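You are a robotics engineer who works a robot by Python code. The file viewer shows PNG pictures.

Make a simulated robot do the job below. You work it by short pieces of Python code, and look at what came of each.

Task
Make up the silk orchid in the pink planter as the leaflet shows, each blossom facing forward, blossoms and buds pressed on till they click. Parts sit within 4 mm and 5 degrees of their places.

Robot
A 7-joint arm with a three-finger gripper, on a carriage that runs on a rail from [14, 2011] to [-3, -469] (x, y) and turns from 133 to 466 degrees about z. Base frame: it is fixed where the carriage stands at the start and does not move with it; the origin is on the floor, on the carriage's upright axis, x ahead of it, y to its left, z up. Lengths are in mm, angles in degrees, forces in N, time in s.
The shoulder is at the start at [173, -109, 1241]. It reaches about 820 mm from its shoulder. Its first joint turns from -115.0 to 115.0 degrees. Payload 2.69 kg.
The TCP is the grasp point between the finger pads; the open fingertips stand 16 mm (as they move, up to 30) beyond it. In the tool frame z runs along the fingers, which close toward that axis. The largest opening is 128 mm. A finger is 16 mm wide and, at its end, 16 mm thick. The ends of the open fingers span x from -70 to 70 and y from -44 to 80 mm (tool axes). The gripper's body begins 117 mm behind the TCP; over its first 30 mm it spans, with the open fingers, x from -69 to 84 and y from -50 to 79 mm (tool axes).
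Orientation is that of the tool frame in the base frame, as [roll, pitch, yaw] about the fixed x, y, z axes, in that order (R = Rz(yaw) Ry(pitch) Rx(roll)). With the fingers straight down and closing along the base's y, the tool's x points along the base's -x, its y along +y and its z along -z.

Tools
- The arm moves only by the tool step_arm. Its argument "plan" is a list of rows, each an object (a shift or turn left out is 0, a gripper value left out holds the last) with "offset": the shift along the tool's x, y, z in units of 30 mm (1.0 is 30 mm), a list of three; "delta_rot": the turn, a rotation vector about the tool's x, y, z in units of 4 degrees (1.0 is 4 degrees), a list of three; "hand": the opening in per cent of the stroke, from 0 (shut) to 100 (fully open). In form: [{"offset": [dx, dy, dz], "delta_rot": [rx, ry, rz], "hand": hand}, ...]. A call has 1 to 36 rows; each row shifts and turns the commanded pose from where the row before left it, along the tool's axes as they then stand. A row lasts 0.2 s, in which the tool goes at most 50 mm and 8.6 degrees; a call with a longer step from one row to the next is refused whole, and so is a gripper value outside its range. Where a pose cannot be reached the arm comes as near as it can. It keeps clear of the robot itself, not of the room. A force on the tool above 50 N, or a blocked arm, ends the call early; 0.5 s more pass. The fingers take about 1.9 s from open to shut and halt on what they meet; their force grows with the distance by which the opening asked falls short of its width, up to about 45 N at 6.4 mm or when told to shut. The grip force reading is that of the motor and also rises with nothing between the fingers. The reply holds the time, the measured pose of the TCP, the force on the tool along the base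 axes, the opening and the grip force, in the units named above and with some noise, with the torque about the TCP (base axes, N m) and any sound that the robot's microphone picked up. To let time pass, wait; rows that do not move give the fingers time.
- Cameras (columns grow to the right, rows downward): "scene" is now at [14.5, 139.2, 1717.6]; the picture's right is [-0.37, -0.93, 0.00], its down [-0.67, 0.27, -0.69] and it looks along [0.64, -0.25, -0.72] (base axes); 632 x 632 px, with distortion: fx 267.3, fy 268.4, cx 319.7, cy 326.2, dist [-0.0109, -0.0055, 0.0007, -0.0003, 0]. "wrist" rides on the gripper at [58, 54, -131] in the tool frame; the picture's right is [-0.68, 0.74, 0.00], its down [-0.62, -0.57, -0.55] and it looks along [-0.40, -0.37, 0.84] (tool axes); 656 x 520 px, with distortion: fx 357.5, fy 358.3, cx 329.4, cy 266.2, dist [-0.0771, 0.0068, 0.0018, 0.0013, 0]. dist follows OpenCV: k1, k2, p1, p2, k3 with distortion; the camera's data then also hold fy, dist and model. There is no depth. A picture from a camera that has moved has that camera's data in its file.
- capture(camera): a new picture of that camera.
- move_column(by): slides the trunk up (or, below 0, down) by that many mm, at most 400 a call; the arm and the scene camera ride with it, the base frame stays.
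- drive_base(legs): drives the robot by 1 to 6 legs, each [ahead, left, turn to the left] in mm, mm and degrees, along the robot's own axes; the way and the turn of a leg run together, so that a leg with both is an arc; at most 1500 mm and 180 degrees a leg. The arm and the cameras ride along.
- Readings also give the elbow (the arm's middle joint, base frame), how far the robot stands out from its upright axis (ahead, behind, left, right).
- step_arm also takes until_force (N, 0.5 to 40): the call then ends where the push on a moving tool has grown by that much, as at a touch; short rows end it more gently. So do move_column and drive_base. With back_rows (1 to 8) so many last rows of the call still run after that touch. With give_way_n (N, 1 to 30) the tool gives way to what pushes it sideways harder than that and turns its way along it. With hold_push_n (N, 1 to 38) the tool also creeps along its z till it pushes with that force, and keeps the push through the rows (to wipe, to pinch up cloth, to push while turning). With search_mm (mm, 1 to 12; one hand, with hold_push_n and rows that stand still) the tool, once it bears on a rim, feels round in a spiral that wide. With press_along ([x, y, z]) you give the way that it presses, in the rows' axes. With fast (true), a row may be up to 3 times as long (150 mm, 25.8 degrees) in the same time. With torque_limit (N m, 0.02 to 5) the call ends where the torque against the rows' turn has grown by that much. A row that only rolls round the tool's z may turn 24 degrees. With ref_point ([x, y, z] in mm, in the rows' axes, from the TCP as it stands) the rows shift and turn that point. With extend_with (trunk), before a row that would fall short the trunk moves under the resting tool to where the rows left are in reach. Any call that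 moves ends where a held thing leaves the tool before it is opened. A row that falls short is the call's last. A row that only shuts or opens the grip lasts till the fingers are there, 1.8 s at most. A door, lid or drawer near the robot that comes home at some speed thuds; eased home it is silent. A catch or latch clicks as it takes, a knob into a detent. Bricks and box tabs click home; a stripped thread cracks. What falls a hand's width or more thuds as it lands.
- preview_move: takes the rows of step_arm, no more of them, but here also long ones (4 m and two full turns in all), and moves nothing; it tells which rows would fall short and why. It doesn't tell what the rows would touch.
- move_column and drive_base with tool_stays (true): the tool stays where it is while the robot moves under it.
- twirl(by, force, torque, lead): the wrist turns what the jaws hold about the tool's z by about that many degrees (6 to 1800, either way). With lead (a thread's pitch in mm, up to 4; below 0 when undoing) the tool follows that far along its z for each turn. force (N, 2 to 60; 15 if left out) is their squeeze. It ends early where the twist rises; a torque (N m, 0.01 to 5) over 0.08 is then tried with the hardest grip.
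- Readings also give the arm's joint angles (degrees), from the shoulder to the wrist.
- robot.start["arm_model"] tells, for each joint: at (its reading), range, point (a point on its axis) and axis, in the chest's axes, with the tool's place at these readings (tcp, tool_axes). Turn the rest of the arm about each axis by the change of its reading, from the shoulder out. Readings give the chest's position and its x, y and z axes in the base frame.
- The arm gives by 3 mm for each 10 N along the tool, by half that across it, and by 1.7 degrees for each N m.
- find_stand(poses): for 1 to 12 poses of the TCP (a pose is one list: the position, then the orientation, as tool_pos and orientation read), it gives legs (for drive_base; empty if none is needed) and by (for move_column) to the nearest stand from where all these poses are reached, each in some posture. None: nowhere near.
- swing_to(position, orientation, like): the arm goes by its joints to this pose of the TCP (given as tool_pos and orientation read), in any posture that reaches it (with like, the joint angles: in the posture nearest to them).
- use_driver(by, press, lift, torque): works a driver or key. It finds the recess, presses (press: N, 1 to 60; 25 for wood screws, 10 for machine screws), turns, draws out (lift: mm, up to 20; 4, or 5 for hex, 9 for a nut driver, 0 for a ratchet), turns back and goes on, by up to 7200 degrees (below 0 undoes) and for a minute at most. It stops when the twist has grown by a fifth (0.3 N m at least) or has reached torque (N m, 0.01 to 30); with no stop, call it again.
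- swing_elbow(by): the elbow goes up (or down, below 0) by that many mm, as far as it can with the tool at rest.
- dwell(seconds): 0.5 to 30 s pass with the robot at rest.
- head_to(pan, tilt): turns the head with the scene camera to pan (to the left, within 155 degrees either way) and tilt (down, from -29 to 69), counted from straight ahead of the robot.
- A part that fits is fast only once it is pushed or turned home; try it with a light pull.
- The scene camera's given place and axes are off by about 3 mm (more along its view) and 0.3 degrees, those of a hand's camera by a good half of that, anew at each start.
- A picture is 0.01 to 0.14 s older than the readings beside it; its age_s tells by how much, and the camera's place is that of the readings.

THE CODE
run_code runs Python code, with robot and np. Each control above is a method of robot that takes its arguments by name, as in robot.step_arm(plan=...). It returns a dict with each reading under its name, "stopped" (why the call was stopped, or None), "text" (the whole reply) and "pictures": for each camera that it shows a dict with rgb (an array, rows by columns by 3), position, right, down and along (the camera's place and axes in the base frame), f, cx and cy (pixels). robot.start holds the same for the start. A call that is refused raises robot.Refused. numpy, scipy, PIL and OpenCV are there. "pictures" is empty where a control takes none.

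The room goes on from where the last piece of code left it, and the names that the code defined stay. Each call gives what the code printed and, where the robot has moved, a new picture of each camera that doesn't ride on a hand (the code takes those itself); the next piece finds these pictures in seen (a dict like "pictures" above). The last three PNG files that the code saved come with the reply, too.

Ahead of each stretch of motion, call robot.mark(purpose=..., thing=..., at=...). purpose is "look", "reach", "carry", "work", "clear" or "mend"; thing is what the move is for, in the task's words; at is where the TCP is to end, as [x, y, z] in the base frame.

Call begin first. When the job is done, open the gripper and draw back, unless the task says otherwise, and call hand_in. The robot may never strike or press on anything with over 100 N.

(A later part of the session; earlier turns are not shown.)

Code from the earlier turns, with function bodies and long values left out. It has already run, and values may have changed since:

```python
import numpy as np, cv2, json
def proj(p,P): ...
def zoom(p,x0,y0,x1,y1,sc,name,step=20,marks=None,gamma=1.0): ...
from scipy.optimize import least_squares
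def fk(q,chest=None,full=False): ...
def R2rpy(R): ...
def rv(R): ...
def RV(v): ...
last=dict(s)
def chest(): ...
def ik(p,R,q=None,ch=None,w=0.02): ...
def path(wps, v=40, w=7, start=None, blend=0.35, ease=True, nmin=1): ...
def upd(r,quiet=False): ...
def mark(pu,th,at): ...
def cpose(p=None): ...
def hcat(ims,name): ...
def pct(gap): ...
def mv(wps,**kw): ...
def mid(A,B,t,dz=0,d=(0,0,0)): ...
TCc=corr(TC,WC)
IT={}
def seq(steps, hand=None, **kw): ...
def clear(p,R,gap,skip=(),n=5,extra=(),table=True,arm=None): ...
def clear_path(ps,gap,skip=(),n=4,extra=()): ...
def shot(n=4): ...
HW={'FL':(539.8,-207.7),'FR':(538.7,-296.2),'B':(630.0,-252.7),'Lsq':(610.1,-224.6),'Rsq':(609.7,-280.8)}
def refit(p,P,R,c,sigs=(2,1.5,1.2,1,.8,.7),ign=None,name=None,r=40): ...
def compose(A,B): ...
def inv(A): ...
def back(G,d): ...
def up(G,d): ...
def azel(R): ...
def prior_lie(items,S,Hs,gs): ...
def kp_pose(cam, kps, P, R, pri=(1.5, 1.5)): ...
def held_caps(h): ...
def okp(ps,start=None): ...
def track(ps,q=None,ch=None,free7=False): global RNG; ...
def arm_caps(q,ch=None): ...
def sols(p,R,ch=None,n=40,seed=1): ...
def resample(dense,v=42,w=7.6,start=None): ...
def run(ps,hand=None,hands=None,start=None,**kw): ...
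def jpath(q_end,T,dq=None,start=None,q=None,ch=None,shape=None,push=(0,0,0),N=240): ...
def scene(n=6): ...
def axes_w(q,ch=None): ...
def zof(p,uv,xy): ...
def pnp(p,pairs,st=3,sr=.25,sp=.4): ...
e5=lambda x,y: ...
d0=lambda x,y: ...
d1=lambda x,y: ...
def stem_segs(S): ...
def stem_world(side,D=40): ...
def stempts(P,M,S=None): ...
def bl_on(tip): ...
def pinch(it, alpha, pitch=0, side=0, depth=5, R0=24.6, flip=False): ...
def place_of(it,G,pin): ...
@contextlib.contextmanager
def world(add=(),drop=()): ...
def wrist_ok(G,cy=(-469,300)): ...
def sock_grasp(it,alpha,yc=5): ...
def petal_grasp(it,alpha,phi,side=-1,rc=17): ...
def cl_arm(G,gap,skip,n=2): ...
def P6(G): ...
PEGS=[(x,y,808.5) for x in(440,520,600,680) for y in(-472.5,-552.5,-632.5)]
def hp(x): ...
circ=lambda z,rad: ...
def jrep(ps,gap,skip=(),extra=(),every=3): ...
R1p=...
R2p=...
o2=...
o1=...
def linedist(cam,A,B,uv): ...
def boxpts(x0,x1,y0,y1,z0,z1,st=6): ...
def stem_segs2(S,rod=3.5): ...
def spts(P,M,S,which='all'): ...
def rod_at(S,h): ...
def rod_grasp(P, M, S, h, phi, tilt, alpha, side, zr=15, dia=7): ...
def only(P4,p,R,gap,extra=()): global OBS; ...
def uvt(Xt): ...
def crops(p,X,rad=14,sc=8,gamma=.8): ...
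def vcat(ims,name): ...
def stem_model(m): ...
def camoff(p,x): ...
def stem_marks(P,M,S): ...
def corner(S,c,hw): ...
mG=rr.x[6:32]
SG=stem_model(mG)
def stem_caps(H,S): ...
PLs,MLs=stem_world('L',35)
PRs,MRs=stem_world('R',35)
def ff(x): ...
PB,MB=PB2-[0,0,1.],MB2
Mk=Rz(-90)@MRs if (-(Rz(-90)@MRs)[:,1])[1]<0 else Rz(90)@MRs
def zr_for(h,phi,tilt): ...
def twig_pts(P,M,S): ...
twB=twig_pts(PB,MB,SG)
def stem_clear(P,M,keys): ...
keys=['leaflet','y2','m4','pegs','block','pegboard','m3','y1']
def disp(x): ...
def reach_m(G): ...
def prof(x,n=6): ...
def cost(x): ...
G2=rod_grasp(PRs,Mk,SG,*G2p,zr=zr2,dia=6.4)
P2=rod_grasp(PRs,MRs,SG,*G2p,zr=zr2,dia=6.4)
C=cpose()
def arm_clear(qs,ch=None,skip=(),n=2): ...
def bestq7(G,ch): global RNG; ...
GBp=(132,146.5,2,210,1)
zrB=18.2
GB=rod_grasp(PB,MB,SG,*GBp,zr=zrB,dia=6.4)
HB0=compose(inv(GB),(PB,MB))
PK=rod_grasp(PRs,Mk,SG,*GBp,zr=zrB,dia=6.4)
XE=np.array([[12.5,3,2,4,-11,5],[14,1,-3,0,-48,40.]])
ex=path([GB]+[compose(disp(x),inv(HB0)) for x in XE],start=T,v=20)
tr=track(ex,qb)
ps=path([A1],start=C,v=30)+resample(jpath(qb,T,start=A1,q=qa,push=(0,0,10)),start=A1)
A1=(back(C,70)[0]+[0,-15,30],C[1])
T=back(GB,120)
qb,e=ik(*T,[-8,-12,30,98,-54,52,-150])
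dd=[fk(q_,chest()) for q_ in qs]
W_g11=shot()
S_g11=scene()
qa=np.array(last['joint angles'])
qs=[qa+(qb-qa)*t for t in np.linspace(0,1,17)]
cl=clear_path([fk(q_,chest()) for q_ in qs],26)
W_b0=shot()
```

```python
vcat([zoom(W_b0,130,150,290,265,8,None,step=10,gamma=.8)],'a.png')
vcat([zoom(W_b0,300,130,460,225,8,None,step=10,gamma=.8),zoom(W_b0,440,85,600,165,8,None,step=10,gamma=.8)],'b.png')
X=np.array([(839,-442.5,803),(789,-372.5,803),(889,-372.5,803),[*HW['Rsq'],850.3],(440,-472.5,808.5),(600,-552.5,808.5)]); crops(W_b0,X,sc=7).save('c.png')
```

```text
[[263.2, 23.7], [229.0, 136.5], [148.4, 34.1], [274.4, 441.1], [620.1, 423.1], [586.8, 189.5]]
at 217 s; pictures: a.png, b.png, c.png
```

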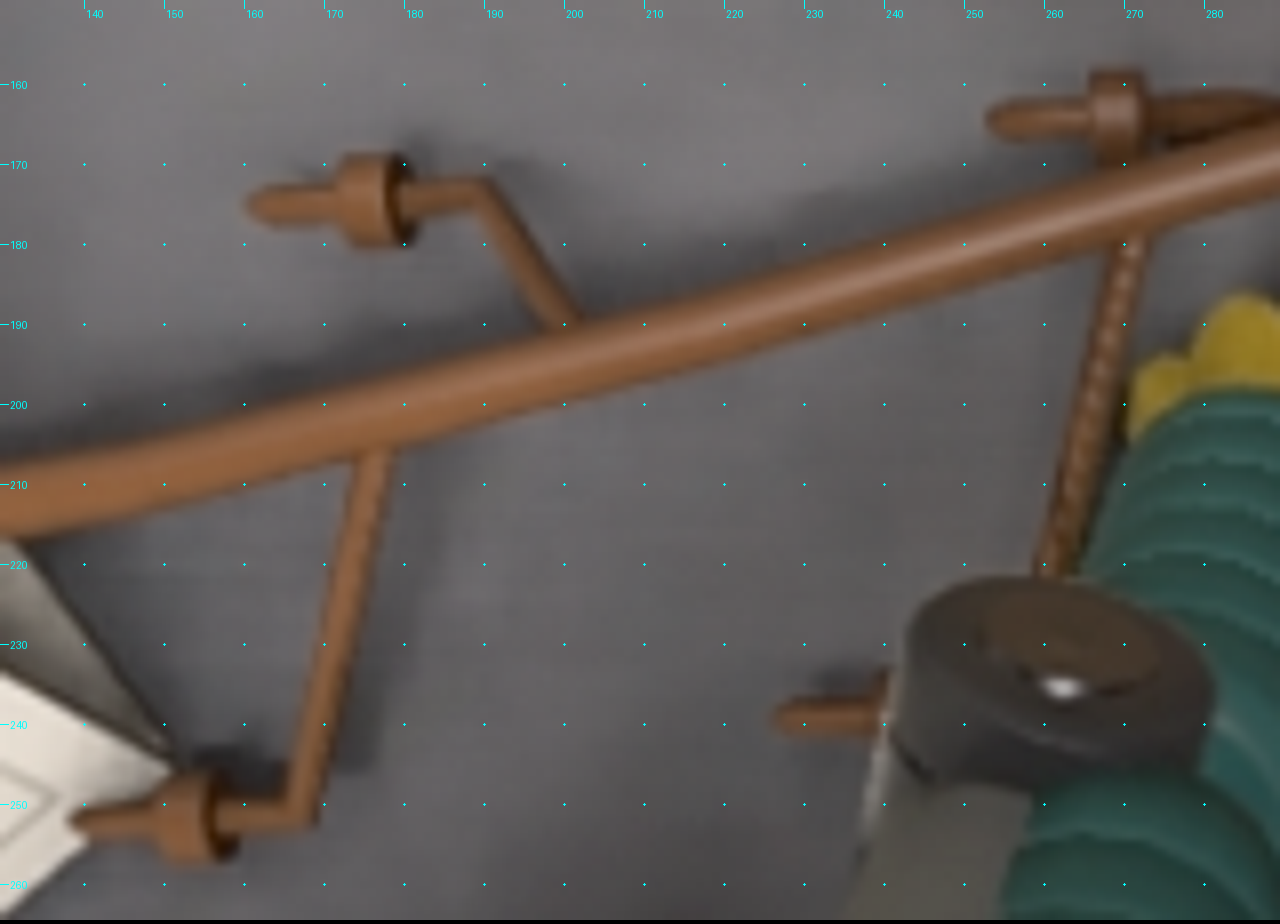

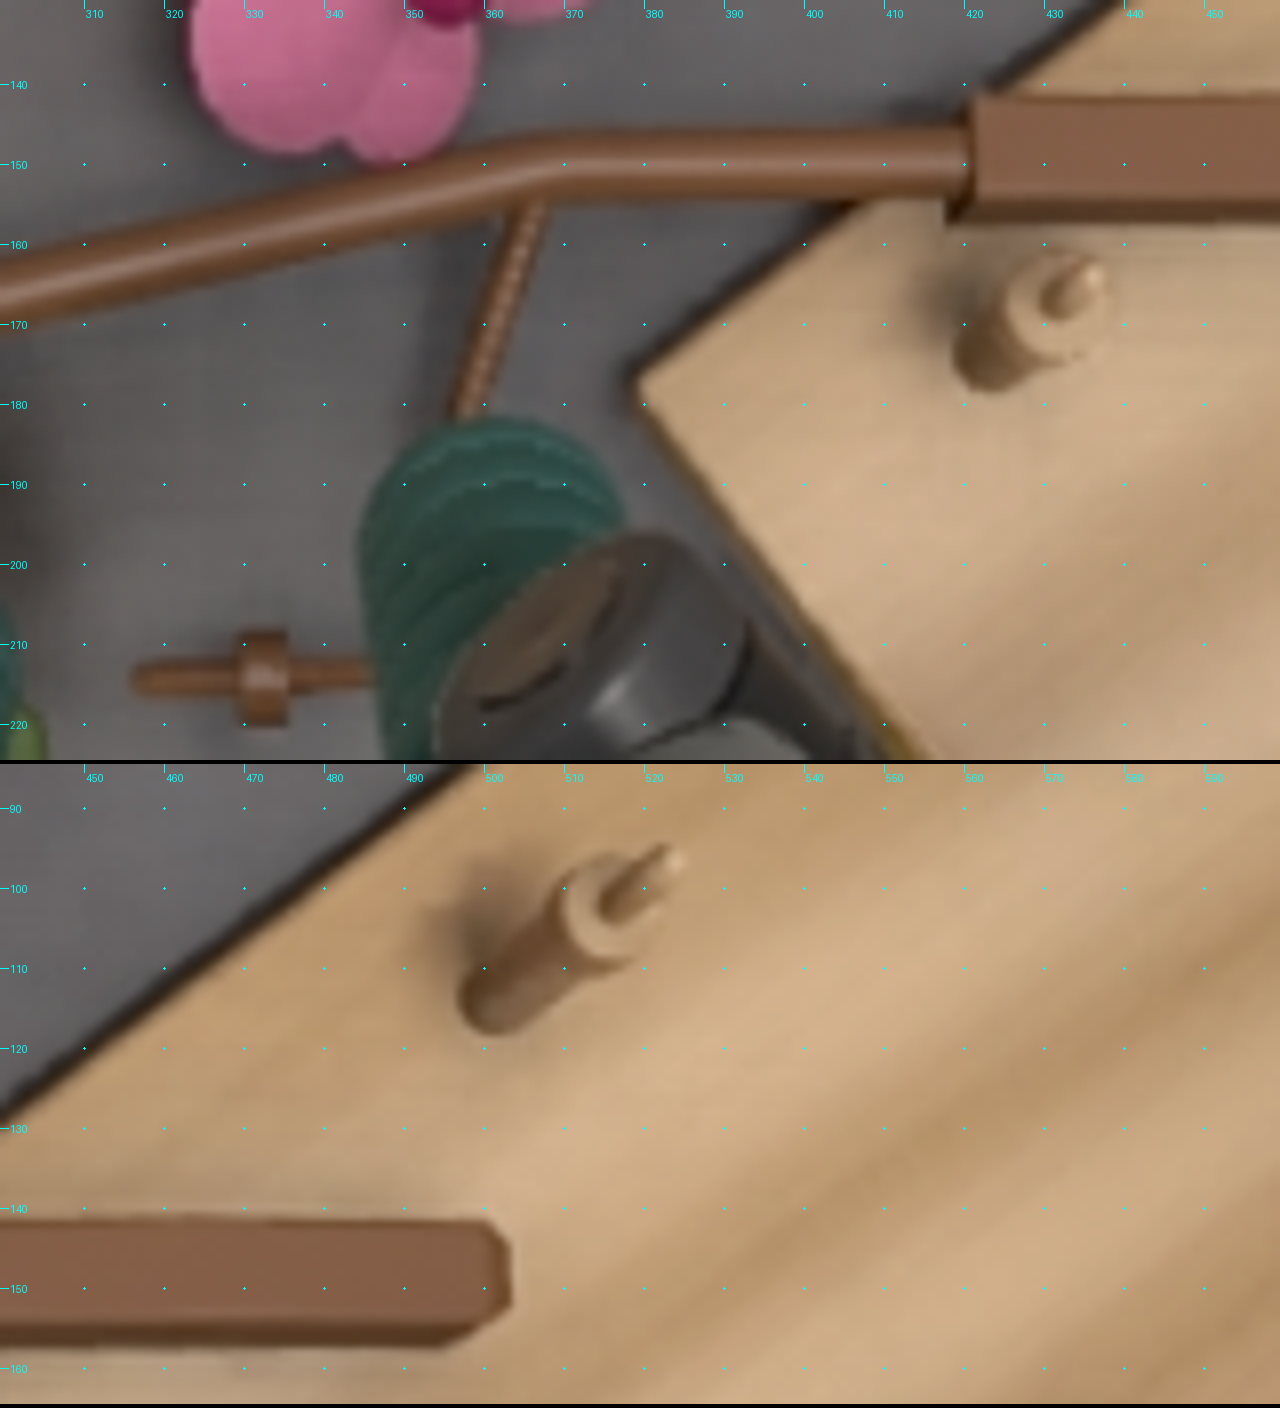

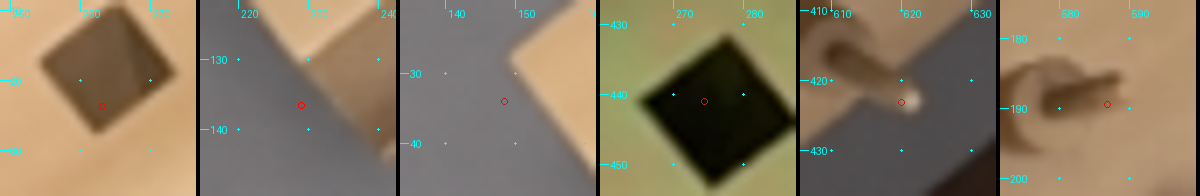

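```python
Wb0=pnp(W_b0,[((839,-442.5,803),(263.8,18.3)),((789,-372.5,803),(229.5,131)),((889,-372.5,803),(149,28)),([*HW['Rsq'],850.3],(276.6,442.3)),((440,-472.5,808.5),(621.8,422.8)),((600,-552.5,808.5),(589,187)),((680,-472.5,808.5),(436,163.7)),((680,-472.5,775),(423.5,173.8)),((680,-552.5,808.5),(523.7,96.5)),((680,-552.5,775),(501.5,113.5))],st=3,sr=.3,sp=.7)
kb=dict(t4=(160,175),c4=(176.4,174.4),e4=(190,173.3),j4=(202.5,194.3),j5=(177,201.3),e5=(167,250.7),c5=(153.8,251.7),t5=(138,252.3),t2=(252.6,164.5),c2=(269,163.7),j3=(271.5,174.5),t3=(226,239.2),t1=(315.6,214.3),c1=(332,214.2),j1=(366,150.3),collar=(419.5,149.3),foot=(500.5,149))
sgk=lambda k:{'j':1.8,'e':2.5,'f':2}.get(k[0],1)
def ff(x):
    S=stem_model(x[6:32]); M=RV(x[3:6])@MB; P=PB+x[:3]; r=[]; W_=lambda k:P+M@S[k]
    for cam,o,sg in((camoff(R1p,x[32:38]),o1,.6),(camoff(R2p,x[38:44]),o2,.6),(Wb0,kb,.5)):
        for k,uv in o.items(): r+=list((proj(cam,W_(k))-uv).ravel()/(sg*sgk(k)))
    r+=[(min(W_('c'+k)[2] for k in'12345')-767)/1.]
    return np.r_[r,(x[6:32]-mG)/np.r_[np.full(21,1.5),.4,.3,.5,2,2],x[32:]/np.tile([1,1,1,.12,.12,.12],2)]
rr=least_squares(ff,np.r_[np.zeros(6),mG,np.zeros(12)],loss='soft_l1'); MB=RV(rr.x[3:6])@MB; PB=PB+rr.x[:3]; mBr=rr.x[6:32]; SBr=stem_model(mBr)
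print(np.abs(rr.fun).max(),np.sqrt((rr.fun**2).mean()),rr.x[:6],(mBr-mG).round(1),rr.x[32:]); BW={k:PB+MB@v for k,v in SBr.items()}; print({k:v.round(0).tolist() for k,v in BW.items()})
m4n=refit(Wb0,IT['m4']['P'],IT['m4']['R'],'m'); print(m4n['P']-IT['m4']['P'])
twB=twig_pts(PB,MB,SBr); GB=rod_grasp(PB,MB,SBr,*GBp,zr=zrB,dia=6.4); print(GB[0],clear(*GB,22,n=3),only(twB,*GB,22))
print('true - reading',Wb0['tool'][0]-W_b0['tool'][0],rv(Wb0['tool'][1]@W_b0['tool'][1].T))
```

```text
pnp [-0.78  3.2  -2.55 -0.31  0.13  0.17] res px [ 0.3  0.1 -0.4  0.9 -1.1  0.2 -2.2 -2.4  0.2 -0.7  0.2 -0.1  0.6  0.3  0.5  0.1  0.   0.1  0.2  0.1] sd [1.07 1.3  0.6 ]
1.6025531693593584 0.4918318745117539 [-0.73  0.03  0.1  -0.11 -0.5  -0.01] [ 0.3 -0.5  0.   0.6  0.6 -0.3 -0.   0.  -0.5  1.  -2.2 -1.6  0.3 -0.6  0.9  0.7  0.8  0.8  0.4  0.5 -0.1  0.  -0.4 -0.2  0.   0. ] [ 0.09  0.09 -0.11 -0.01 -0.01 -0.04 -0.44  0.2  -0.29  0.02  0.05  0.1 ]
{'foot': [659.0, -530.0, 781.0], 'collar': [697.0, -479.0, 782.0], 'j1': [721.0, -446.0, 783.0], 't1': [708.0, -386.0, 769.0], 'c1': [700.0, -396.0, 768.0], 'e1': [693.0, -405.0, 768.0], 'j2': [740.0, -400.0, 785.0], 't2': [771.0, -371.0, 768.0], 'c2': [763.0, -381.0, 768.0], 'e2': [757.0, -390.0, 768.0], 'j3': [750.0, -378.0, 786.0], 't3': [737.0, -316.0, 771.0], 'c3': [729.0, -327.0, 771.0], 'e3': [722.0, -336.0, 771.0], 'j4': [771.0, -327.0, 788.0], 't4': [812.0, -306.0, 770.0], 'c4': [804.0, -317.0, 770.0], 'e4': [797.0, -326.0, 770.0], 'j5': [779.0, -309.0, 789.0], 't5': [774.0, -254.0, 774.0], 'c5': [766.0, -264.0, 773.0], 'e5': [759.0, -273.0, 773.0], 'jt': [813.0, -248.0, 791.0], 'ct': [816.0, -244.0, 791.0], 'tip': [824.0, -233.0, 791.0]}
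P [ 747.22 -451.47  780.36] az 175.4 el 35.0 roll 11.9 rms 7.4 | in tool [  5.68  28.39 156.78] normal [-0.53  0.13 -0.84] up [ 0.85  0.08 -0.52]
[-1.18  1.04 -3.29]
[ 727.57 -415.04  801.94] [(2.9, 'table', 'tip210'), (4.1, 'm4', 'tip90'), (14.5, 'y2', 'k1_330')] (6.0, 'x', 'tip330')
true - reading [-1.14  2.37 -2.56] [-0.31  0.13  0.17]
at 217 s; pictures: none, as the robot has not moved
```

```python
ERR=compose(W_b0['tool'],inv(Wb0['tool'])); Gr=compose(ERR,GB); xoff=np.r_[Wb0['position']-W_b0['position'],rv(Wb0['tool'][1]@W_b0['tool'][1].T)]
r=mv([back(Gr,60),back(Gr,25)],v=20,hand=pct(22))
W_b1=shot(); cg=camoff(W_b1,xoff)
zoom(cg,170,130,600,330,3,'a.png',step=10,gamma=.8,marks=proj(cg,np.r_[stem_marks(PB,MB,SBr),PEGS]))
zoom(cg,0,170,215,370,5,'b.png',step=10,gamma=.8,marks=proj(cg,np.r_[stem_marks(PB,MB,SBr),PEGS]))
```

```text
t 218.3 pos [718.7, -408.7, 824.2] ori [158.5, -22.9, 7.9] F [-0.3, -1.5, -0.3] T [0.0, 0.01, 0.03] gap 22.0 gf 0.1 
 q [-5.9, -10.5, 42.7, 92.0, -57.2, 41.6, -140.2] chest [-0.5, -466.0, 1016.0]  
  >> joints allow a turn about the tool's z of: [360.0, -30.0]
 err [ 0.09  0.51 -1.65] [-0.05 -0.06 -0.07]
 cam-err [-0.11  1.61  0.27] [-0.06 -0.03 -0.14]
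at 218 s; pictures: scene, a.png, b.png
```

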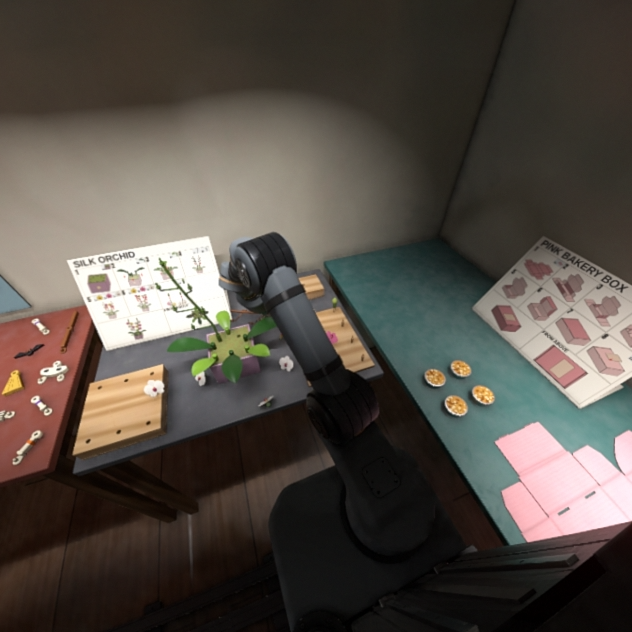

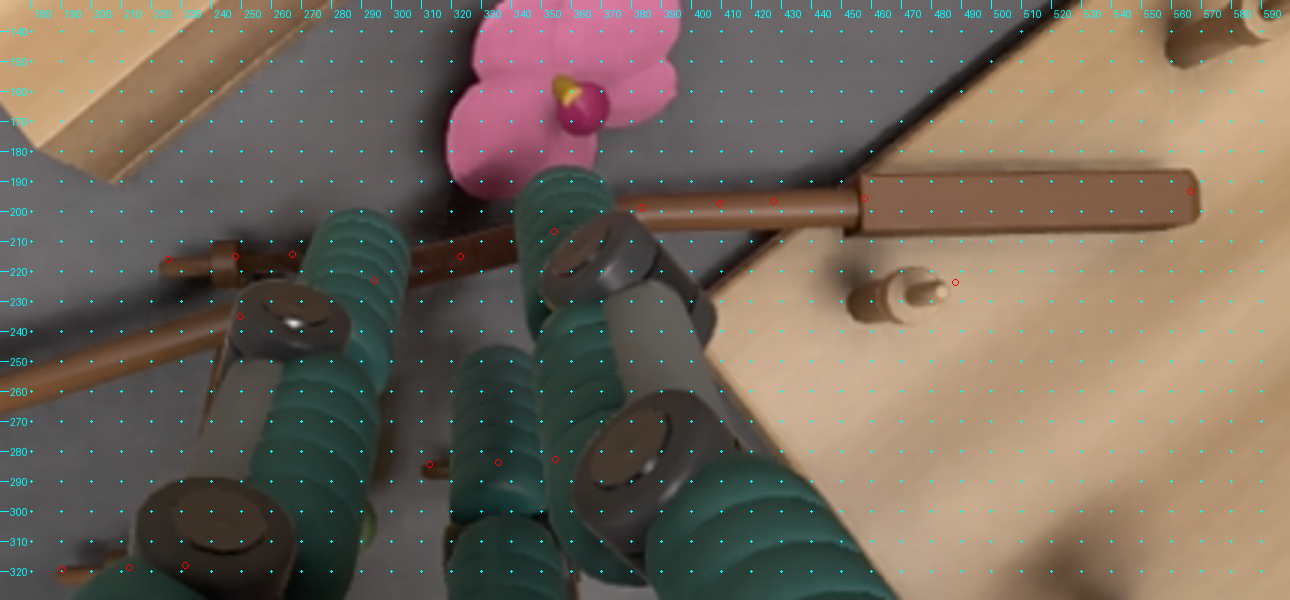

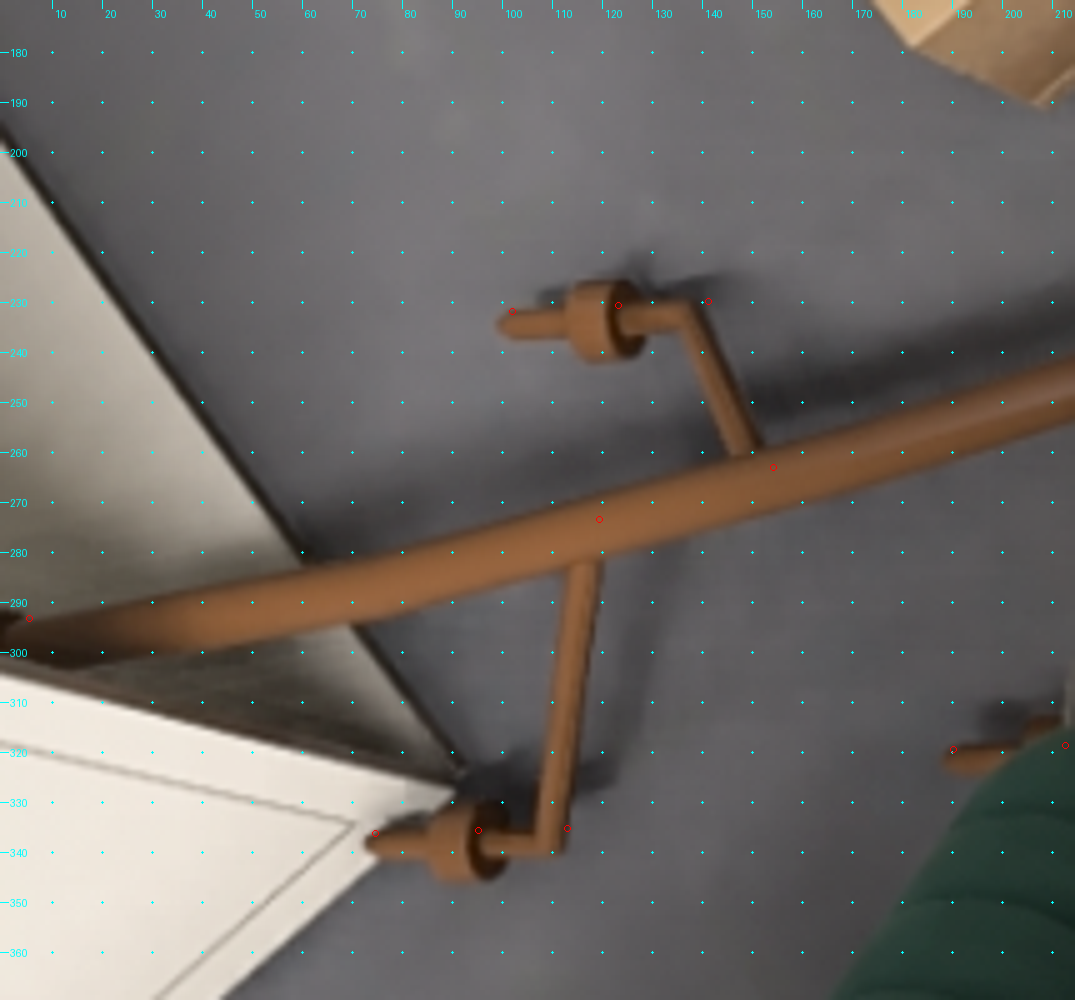

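```python
kb1=dict(t4=(99,234.7),c4=(120.5,233.6),c5=(93.2,338),t5=(72.3,338.5),t2=(222.7,218.5),c2=(244.7,217.5),t3=(187.7,321.3),t1=(310,286.5),collar=(454.5,197.8))
Wb1=pnp(cg,[(BW[k],uv) for k,uv in kb1.items()]+[((680,-472.5,808.5),(484.3,226.3))],st=2,sr=.15,sp=.5)
d_=GB[0]-Wb1['tool'][0]; zt=GB[1][:,2]; lat=d_-zt*(d_@zt); print(d_,lat,d_@zt,rv(GB[1]@Wb1['tool'][1].T))
C0=cpose()
r=seq([lat+zt*4]+[zt*(d_@zt-4)/5]*5,until_force=3)
W_b2=shot(); x1=np.r_[Wb1['position']-W_b1['position'],rv(Wb1['tool'][1]@W_b1['tool'][1].T)]; cg=camoff(W_b2,x1); print('left',GB[1].T@(GB[0]-cg['tool'][0]))
zoom(cg,170,130,620,340,2.8,'a.png',step=10,gamma=.8,marks=proj(cg,np.r_[stem_marks(PB,MB,SBr),PEGS]))
```

```text
pnp [ 0.07 -2.2   0.11  0.01  0.04 -0.09] res px [ 0.4 -0.3  0.  -0.4 -0.3  0.1  0.1  0.1 -0.1 -0.   0.4 -0.  -0.1  0.5 -0.1  0.2 -0.3 -0.   0.1 -0.1] sd [0.5 0.5 0.3]
[ 10.23  -7.64 -21.73] [-0.04  0.31 -0.13] 25.19681168934385 [ 0.05 -0.    0.23]
t 219.9 pos [729.6, -415.7, 803.2] ori [158.5, -23.0, 7.7] F [0.1, -0.6, 0.0] T [0.0, 0.0, -0.05] gap 22.0 gf 0.0 
 q [-5.4, -10.0, 46.8, 89.5, -58.4, 39.6, -138.4] chest [-0.5, -466.0, 1015.9]  
  >> joints allow a turn about the tool's z of: [360.0, -30.0]
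left [ 0.06  1.17 -0.3 ]
at 220 s; pictures: scene, a.png
```

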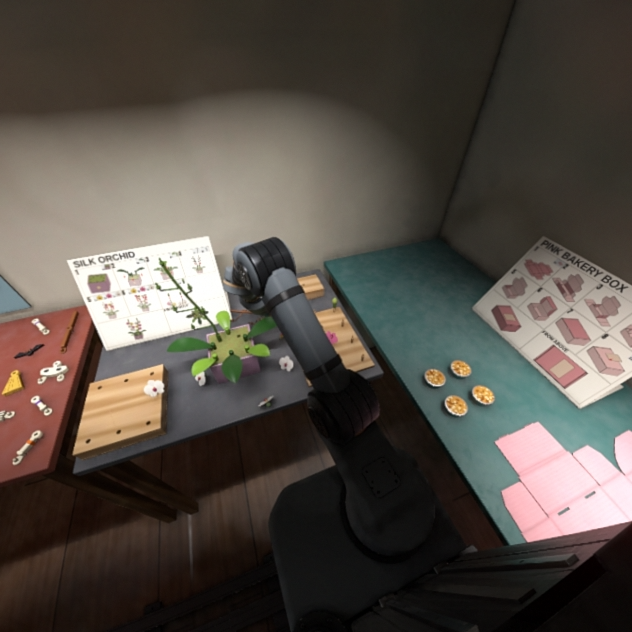

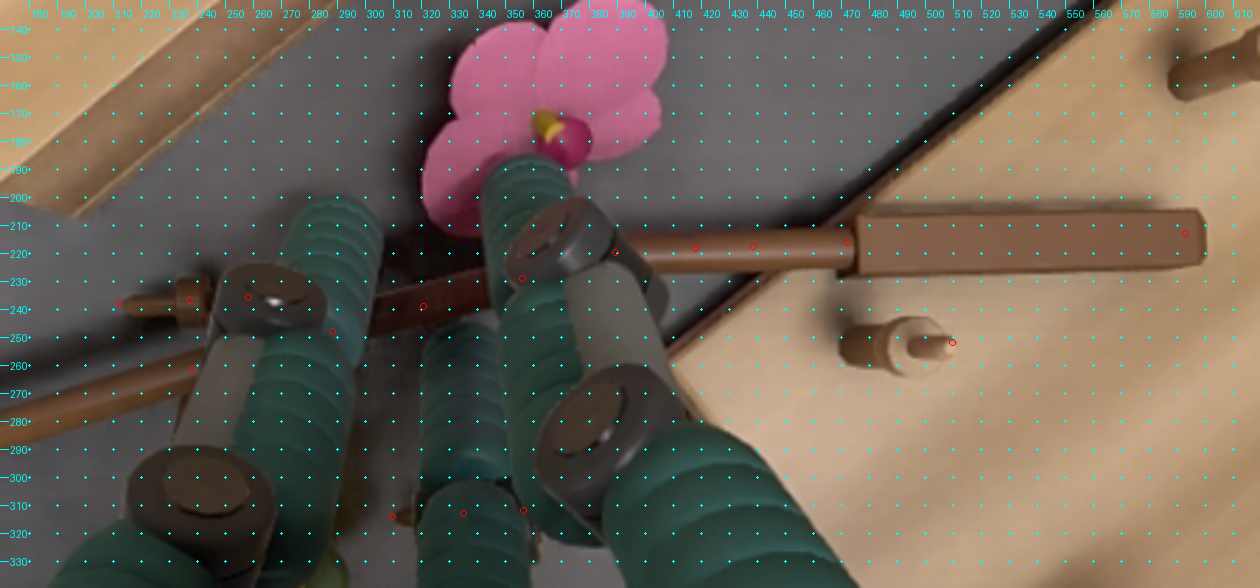

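```python
seq([{'g':4}])
W_b3=shot(); cg=camoff(W_b3,x1)
zoom(cg,0,150,656,420,2,'a.png',step=10,gamma=.8,marks=proj(cg,np.r_[stem_marks(PB,MB,SBr),PEGS]))
zoom(cg,0,230,150,400,6,'b.png',step=10,gamma=.8,marks=proj(cg,np.r_[stem_marks(PB,MB,SBr),PEGS]))
```

```text
t 220.9 pos [729.6, -415.6, 803.3] ori [158.6, -22.9, 7.8] F [0.3, 0.2, 0.2] T [-0.05, -0.02, -0.01] gap 12.3 gf 35.9 
 q [-5.4, -10.0, 46.8, 89.5, -58.4, 39.6, -138.4] chest [-0.6, -466.0, 1015.9]  
  >> mean force: [-0.12, 0.22, 0.12]
  >> joints allow a turn about the tool's z of: [360.0, -30.0]
at 221 s; pictures: scene, a.png, b.png
```

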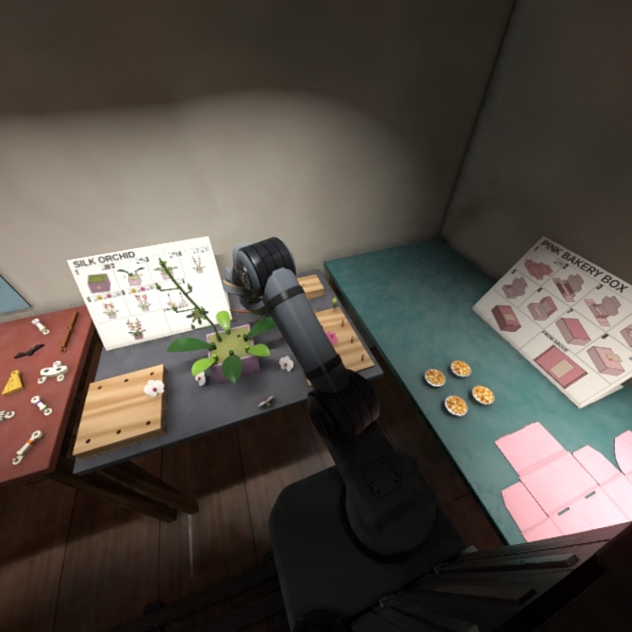

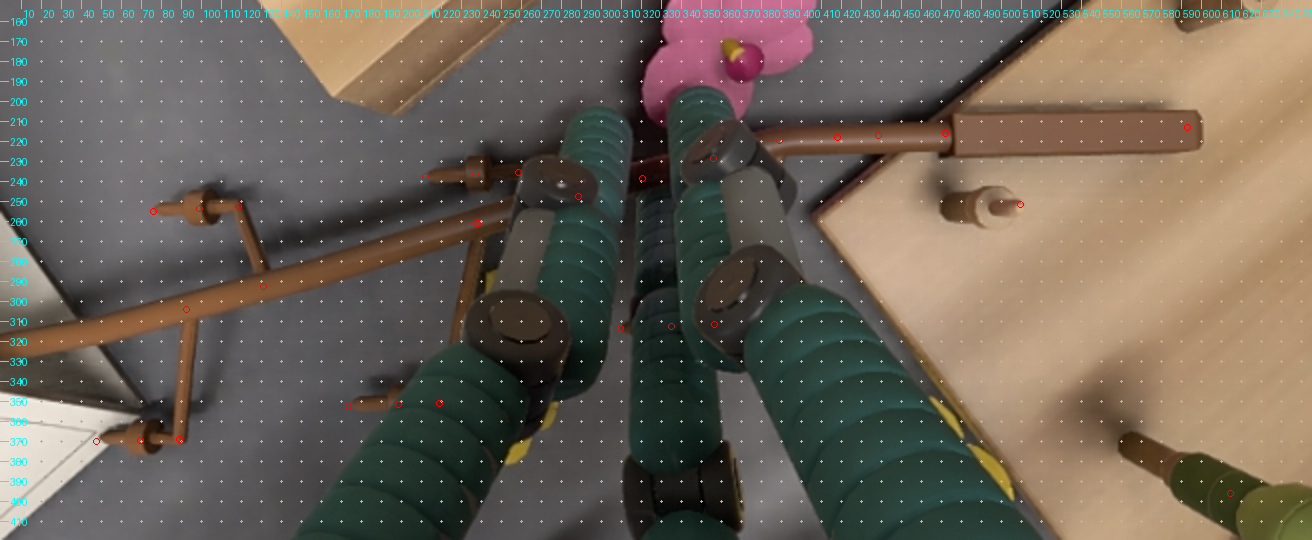

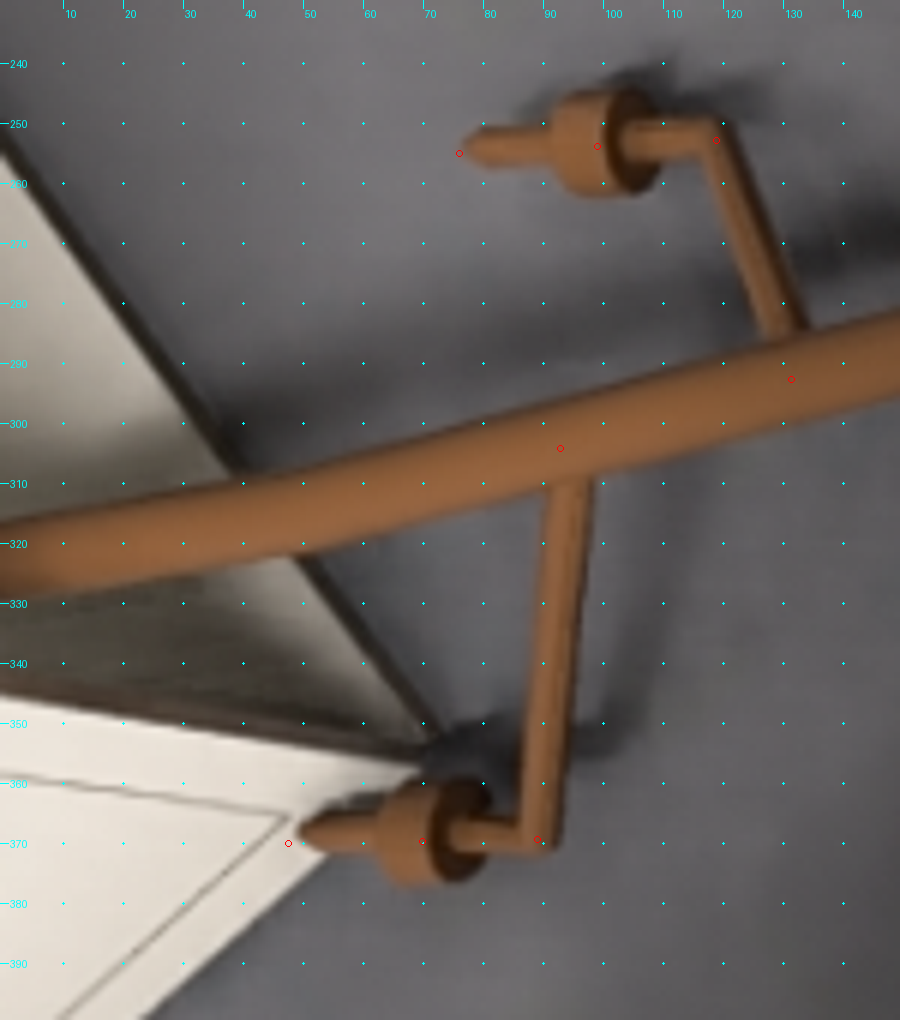

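```python
HB=compose(inv(cg['tool']),(PB,MB)); ERR=compose(W_b3['tool'],inv(cg['tool']))
SP_=spts(np.zeros(3),np.eye(3),SBr)
for a,b in zip([np.zeros(6),XE[0]],XE):
    for t in(.33,.66,1): print({k:round(float(v),1) for k,v in stem_clear(*disp(a+(b-a)*t),keys).items() if v<13})
wps=[compose(ERR,compose(disp(x),inv(HB))) for x in XE]; ps=path(wps,start=cpose(),v=10,w=3,blend=.25); ok,tx=okp(ps,cpose()); print(len(ps),tx)
mark('carry','brown stem',PK[0])
if ok:
    r=run(ps,until_force=3); W_b4=shot(); Pw,Mw=compose(W_b4['tool'],HB)
    zoom(W_b4,0,0,656,520,2,'a.png',step=20,gamma=.8,marks=proj(W_b4,stem_marks(Pw,Mw,SBr)))
```

```text
{'leaflet': 4.1, 'y2': 5.7, 'table': 7.9}
{'leaflet': 6.0, 'y2': 10.1, 'block': 12.3, 'table': 12.8}
{'leaflet': 8.1, 'block': 10.1}
{'leaflet': 8.4}
{'leaflet': 11.8, 'block': 11.6}
{}
11 every row is in reach
t 225.2 pos [723.7, -453.6, 883.3] ori [146.6, -14.7, 8.5] F [0.6, 1.1, -0.3] T [0.0, 0.01, -0.01] gap 11.9 gf 34.9 
 q [-9.0, -6.2, 45.3, 73.9, -61.1, 69.7, -165.1] chest [-0.6, -466.1, 1015.9]  
  >> joints allow a turn about the tool's z of: [360.0, 0.0]
 cam-err [ 0.32 -1.01 -0.02] [ 0.12 -0.14 -0.14]
at 225 s; pictures: scene, a.png
```

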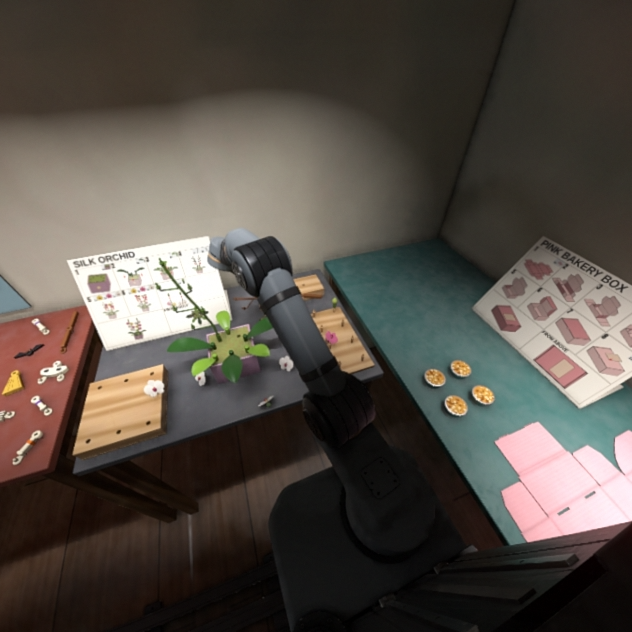

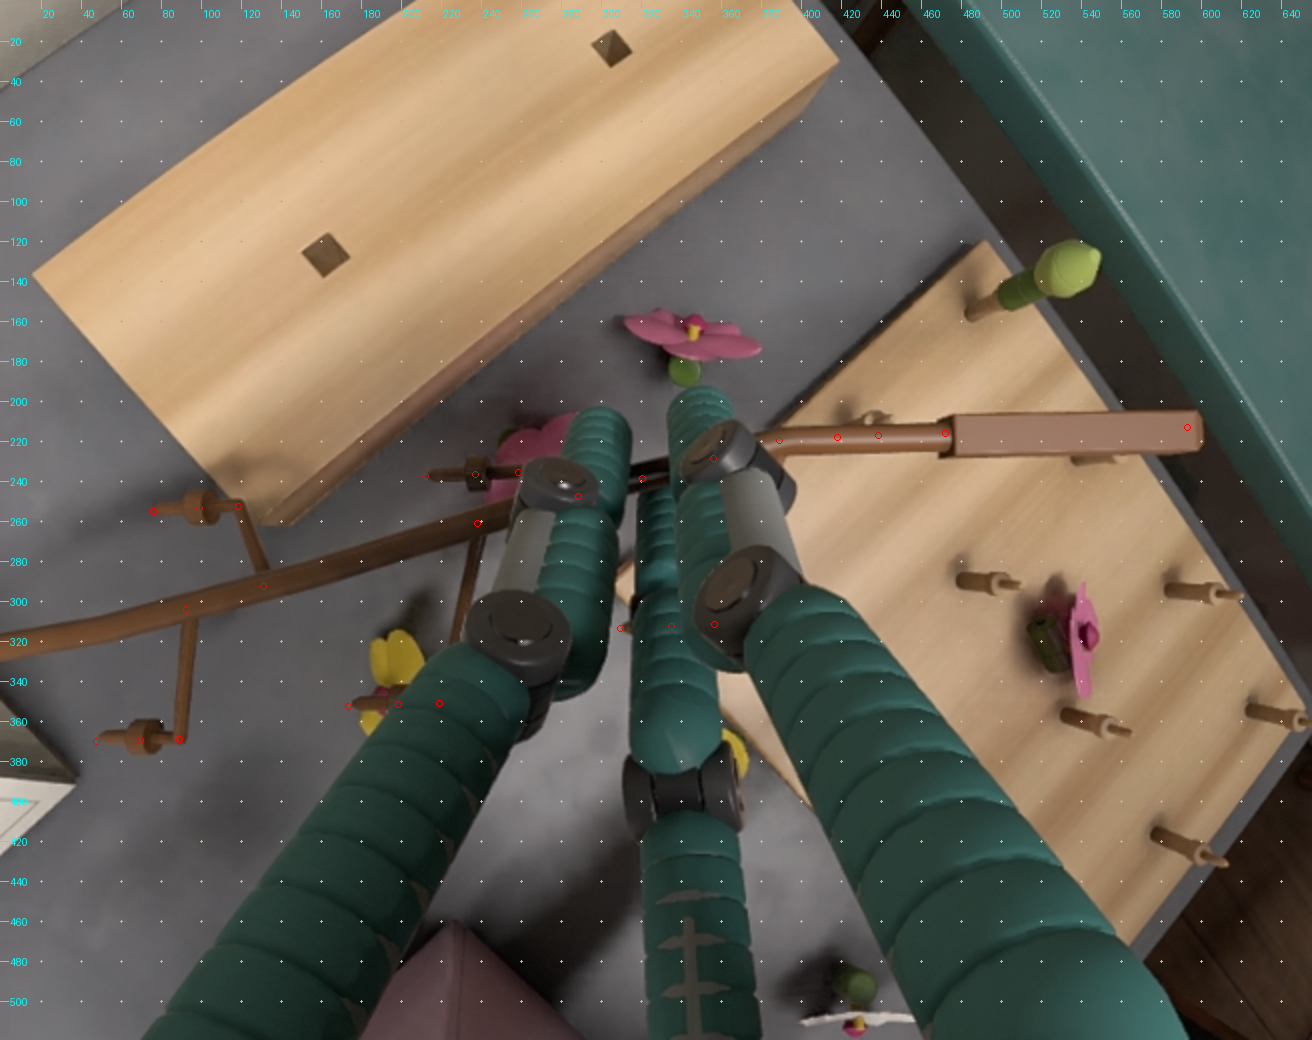

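```python
vcat([zoom(W_b4,460,195,610,240,8.5,None,step=10,gamma=.8),hcat([zoom(W_b4,65,235,135,275,9,None,step=10,gamma=.7),zoom(W_b4,38,348,108,388,9,None,step=10,gamma=.7)],None) if False else zoom(W_b4,40,235,260,390,5.5,None,step=10,gamma=.7)],'a.png')
for dz in(120,180,245):
    ch=(chest()[0]+[0,0,dz],chest()[1]); print(dz)
    for nm,G,q_ in[('PK',PK,[-6,28,40,136,-51,-99,-98]),('G2',G2,[-58,33,40,140,60,-67,-109]),('bG2',back(G2,65),[-58,33,40,140,60,-67,-109]),('upG2',up(G2,50),[-58,33,40,140,60,-67,-109]),('P2',P2,[-24,48,60,98,-83,-99,-46])]:
        q2_,e=ik(*G,q_,ch); print('   ',nm,np.round(q2_),round(e,1))
```

```text
120
    PK [ -10.   33.   72.  126.  -42. -112. -113.] 0.0
    G2 [-66.  46.  49. 142.  59. -94. -83.] 0.0
    bG2 [-83.  60.  43. 147.  60. -93. -84.] 0.0
    upG2 [-63.  40.  36. 146.  58. -84. -91.] 0.0
    P2 [-27.  53.  59.  94. -84. -92. -63.] 0.0
180
    PK [  -9.   33.   84.  116.  -41. -113. -114.] 0.0
    G2 [ -70.   51.   63.  134.   60. -101.  -78.] 0.0
    bG2 [ -82.   59.   59.  142.   65. -105.  -73.] 0.0
    upG2 [-67.  47.  52. 141.  59. -95. -82.] 0.0
    P2 [-27.  52.  69.  89. -84. -90. -69.] 0.0
245
    PK [  -8.   31.   97.  101.  -41. -112. -112.] 0.0
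    G2 [ -71.   53.   77.  123.   61. -105.  -74.] 0.0
    bG2 [ -84.   63.   73.  132.   66. -109.  -69.] 0.0
    upG2 [ -71.   52.   66.  131.   60. -102.  -77.] 0.0
    P2 [-25.  50.  81.  81. -83. -88. -73.] 0.0
at 225 s; pictures: a.png
```

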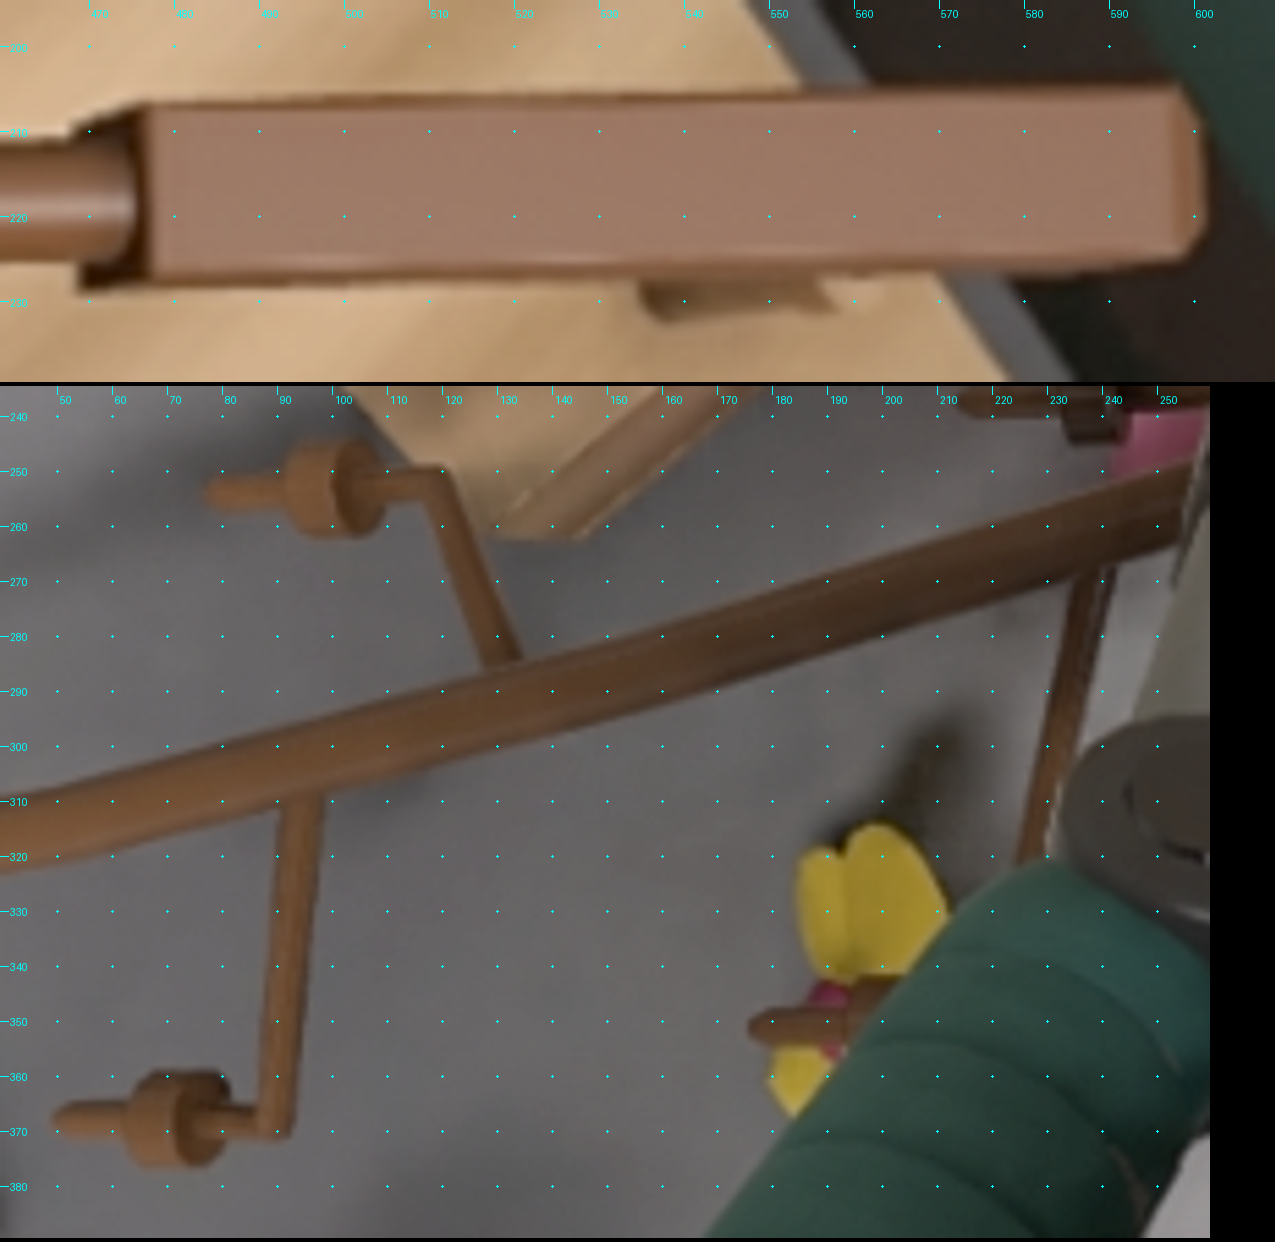

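```python
hC=SBr['collar'][2]
kp=[((-4.75,-4.75,hC),(476,206.5),.4),((4.75,-4.75,hC),(477,226.7),.4),((-4.75,4.75,hC),(467.7,209.3),.5),((4.75,4.75,hC),(468.7,229),.5),((-4.75,-4.75,2.5),(597.5,205),.6),((4.75,-4.75,2.5),(598,225),.6)]
kp+=[(SBr[k],uv,.6) for k,uv in dict(t4=(76.3,254),c4=(100.2,253.2),c5=(71.7,367.8),t5=(48.8,368),t3=(175.5,351),t2=(213.5,237.5),c2=(238,236.3)).items()]
def hand_fit(H,kp,c0=np.array([0,0,17.]),sp=(1,1,1),sr=(1.,1.,1.)):
    X=np.array([k[0] for k in kp],float);U=np.array([k[1] for k in kp],float);Sg=np.array([k[2] for k in kp])[:,None]
    def hp(x): Rr=RV(x[3:]); return c0+Rr@(H[0]-c0)+x[:3],Rr@H[1]
    def ff(x): P,M=hp(x); return np.r_[((proj(TCc,X@M.T+P)-U)/Sg).ravel(),x[:3]/sp,x[3:]/sr]
    rr=least_squares(ff,np.zeros(6),loss='soft_l1'); print('hand fit',rr.x,(rr.fun[:-6]*np.repeat(Sg[:,0],2)).round(1)); return hp(rr.x)
HB=hand_fit(HB,kp); scB=stem_caps(HB,SBr)
PK=compose((PRs,Mk),inv(HB)); HV=up(PK,49); HI=up(PK,112); print(PK[0],azel(PK[1]),clear(*PK,24,n=3))
DZ=190; C=up(cpose(),DZ); ch=(chest()[0]+[0,0,DZ],chest()[1]); dn=lambda G:up(G,-DZ)
print(clear_path([up(cpose(),z) for z in range(0,DZ,15)],12,extra=scB))
for d_ in[(0,-30,0),(-20,-60,10)]:
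    M1=(C[0]*.5+HI[0]*.5+d_,mid(C,HI,.6)[1]); ps=path([M1,HI,HV],start=C,blend=.4); print(len(ps),clear_path(ps[:-2],12,extra=scB)); tr=track(ps,ch=ch); print(np.round(tr[::3]))
    print(okp([dn(p_) for p_ in ps+[up(PK,20),PK,back(PK,30),back(PK,60)]],cpose()))
```

```text
hand fit [-0.22 -0.48 -0.3  -0.89  0.07  0.09] [ 0.3  0.1  0.1  0.1  0.6  0.3  0.4 -0.2 -1.1 -0.3 -0.7 -0.8  1.  -0.   0.  -0.2 -0.3 -0.2  0.6 -0.3 -1.4  0.7 -1.   0.1 -0.6  0.3]
[ 595.37 -297.1   948.87] (np.float64(-123.6), np.float64(1.6)) [(12.0, 'leafR', 'prox90'), (40.7, 'stemL', 'tip210'), (43.2, 'leafFR', 'palm')]
[(16.7, 'leaflet', 'stem', 1), (17.1, 'block', 'stem', 0), (29.3, 'y2', 'stem', 0), (35.0, 'm4', 'stem', 0)]
18 [(31.6, 'leafR', 'stem', 12), (46.7, 'stemL', 'stem', 15), (52.3, 'leafB', 'stem', 15), (62.9, 'planter', 'stem', 15)]
[[  -8.   -7.   42.   79.  -58.   64. -162.    0.]
 [   2.  -12.   28.  103.  -37.   32. -158.    0.]
 [  64.  -81.   39.   88.   -5.   20. -172.    1.]
 [  91. -111.   47.   81.   11.    7. -172.   41.]
 [ 112. -134.   55.   69.   21.    4. -172.   84.]
 [ 102. -113.   73.   81.  -25.  -82.  -88.    0.]]
(False, 'would fall short: row 8, 9, 10, 11, 12, 13, 14, 15, 16, 17, 18, 19, 20 (row 8: joint 7 at its end (1 is at the shoulder); short by 9.0 mm and 7.0 degrees; another posture of the arm reaches the last pose; with extend_with the robot looks for a place from which the rows are in reach)')
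18 [(32.3, 'leafR', 'stem', 13), (47.2, 'stemL', 'stem', 15), (52.9, 'leafB', 'stem', 15), (63.1, 'planter', 'stem', 15)]
[[  -8.   -7.   42.   80.  -58.   64. -162.    0.]
 [   3.  -12.   26.  105.  -37.   31. -159.    0.]
 [  67.  -83.   36.   92.   -5.   19. -172.    4.]
 [  90. -109.   41.   90.   11.    4. -172.   45.]
 [  86.  -94.   51.  103.  -36.  -60.  -99.    0.]
 [  88. -100.   69.   94.  -18.  -90.  -93.    0.]]
(False, 'would fall short: row 7, 8, 9, 10, 11, 12, 13, 14, 15, 16, 17, 18, 19, 20 (row 7: joint 7 at its end (1 is at the shoulder); short by 4.0 mm and 3.0 degrees; another posture of the arm reaches the last pose; with extend_with the robot looks for a place from which the rows are in reach)')
at 225 s; pictures: scene
```

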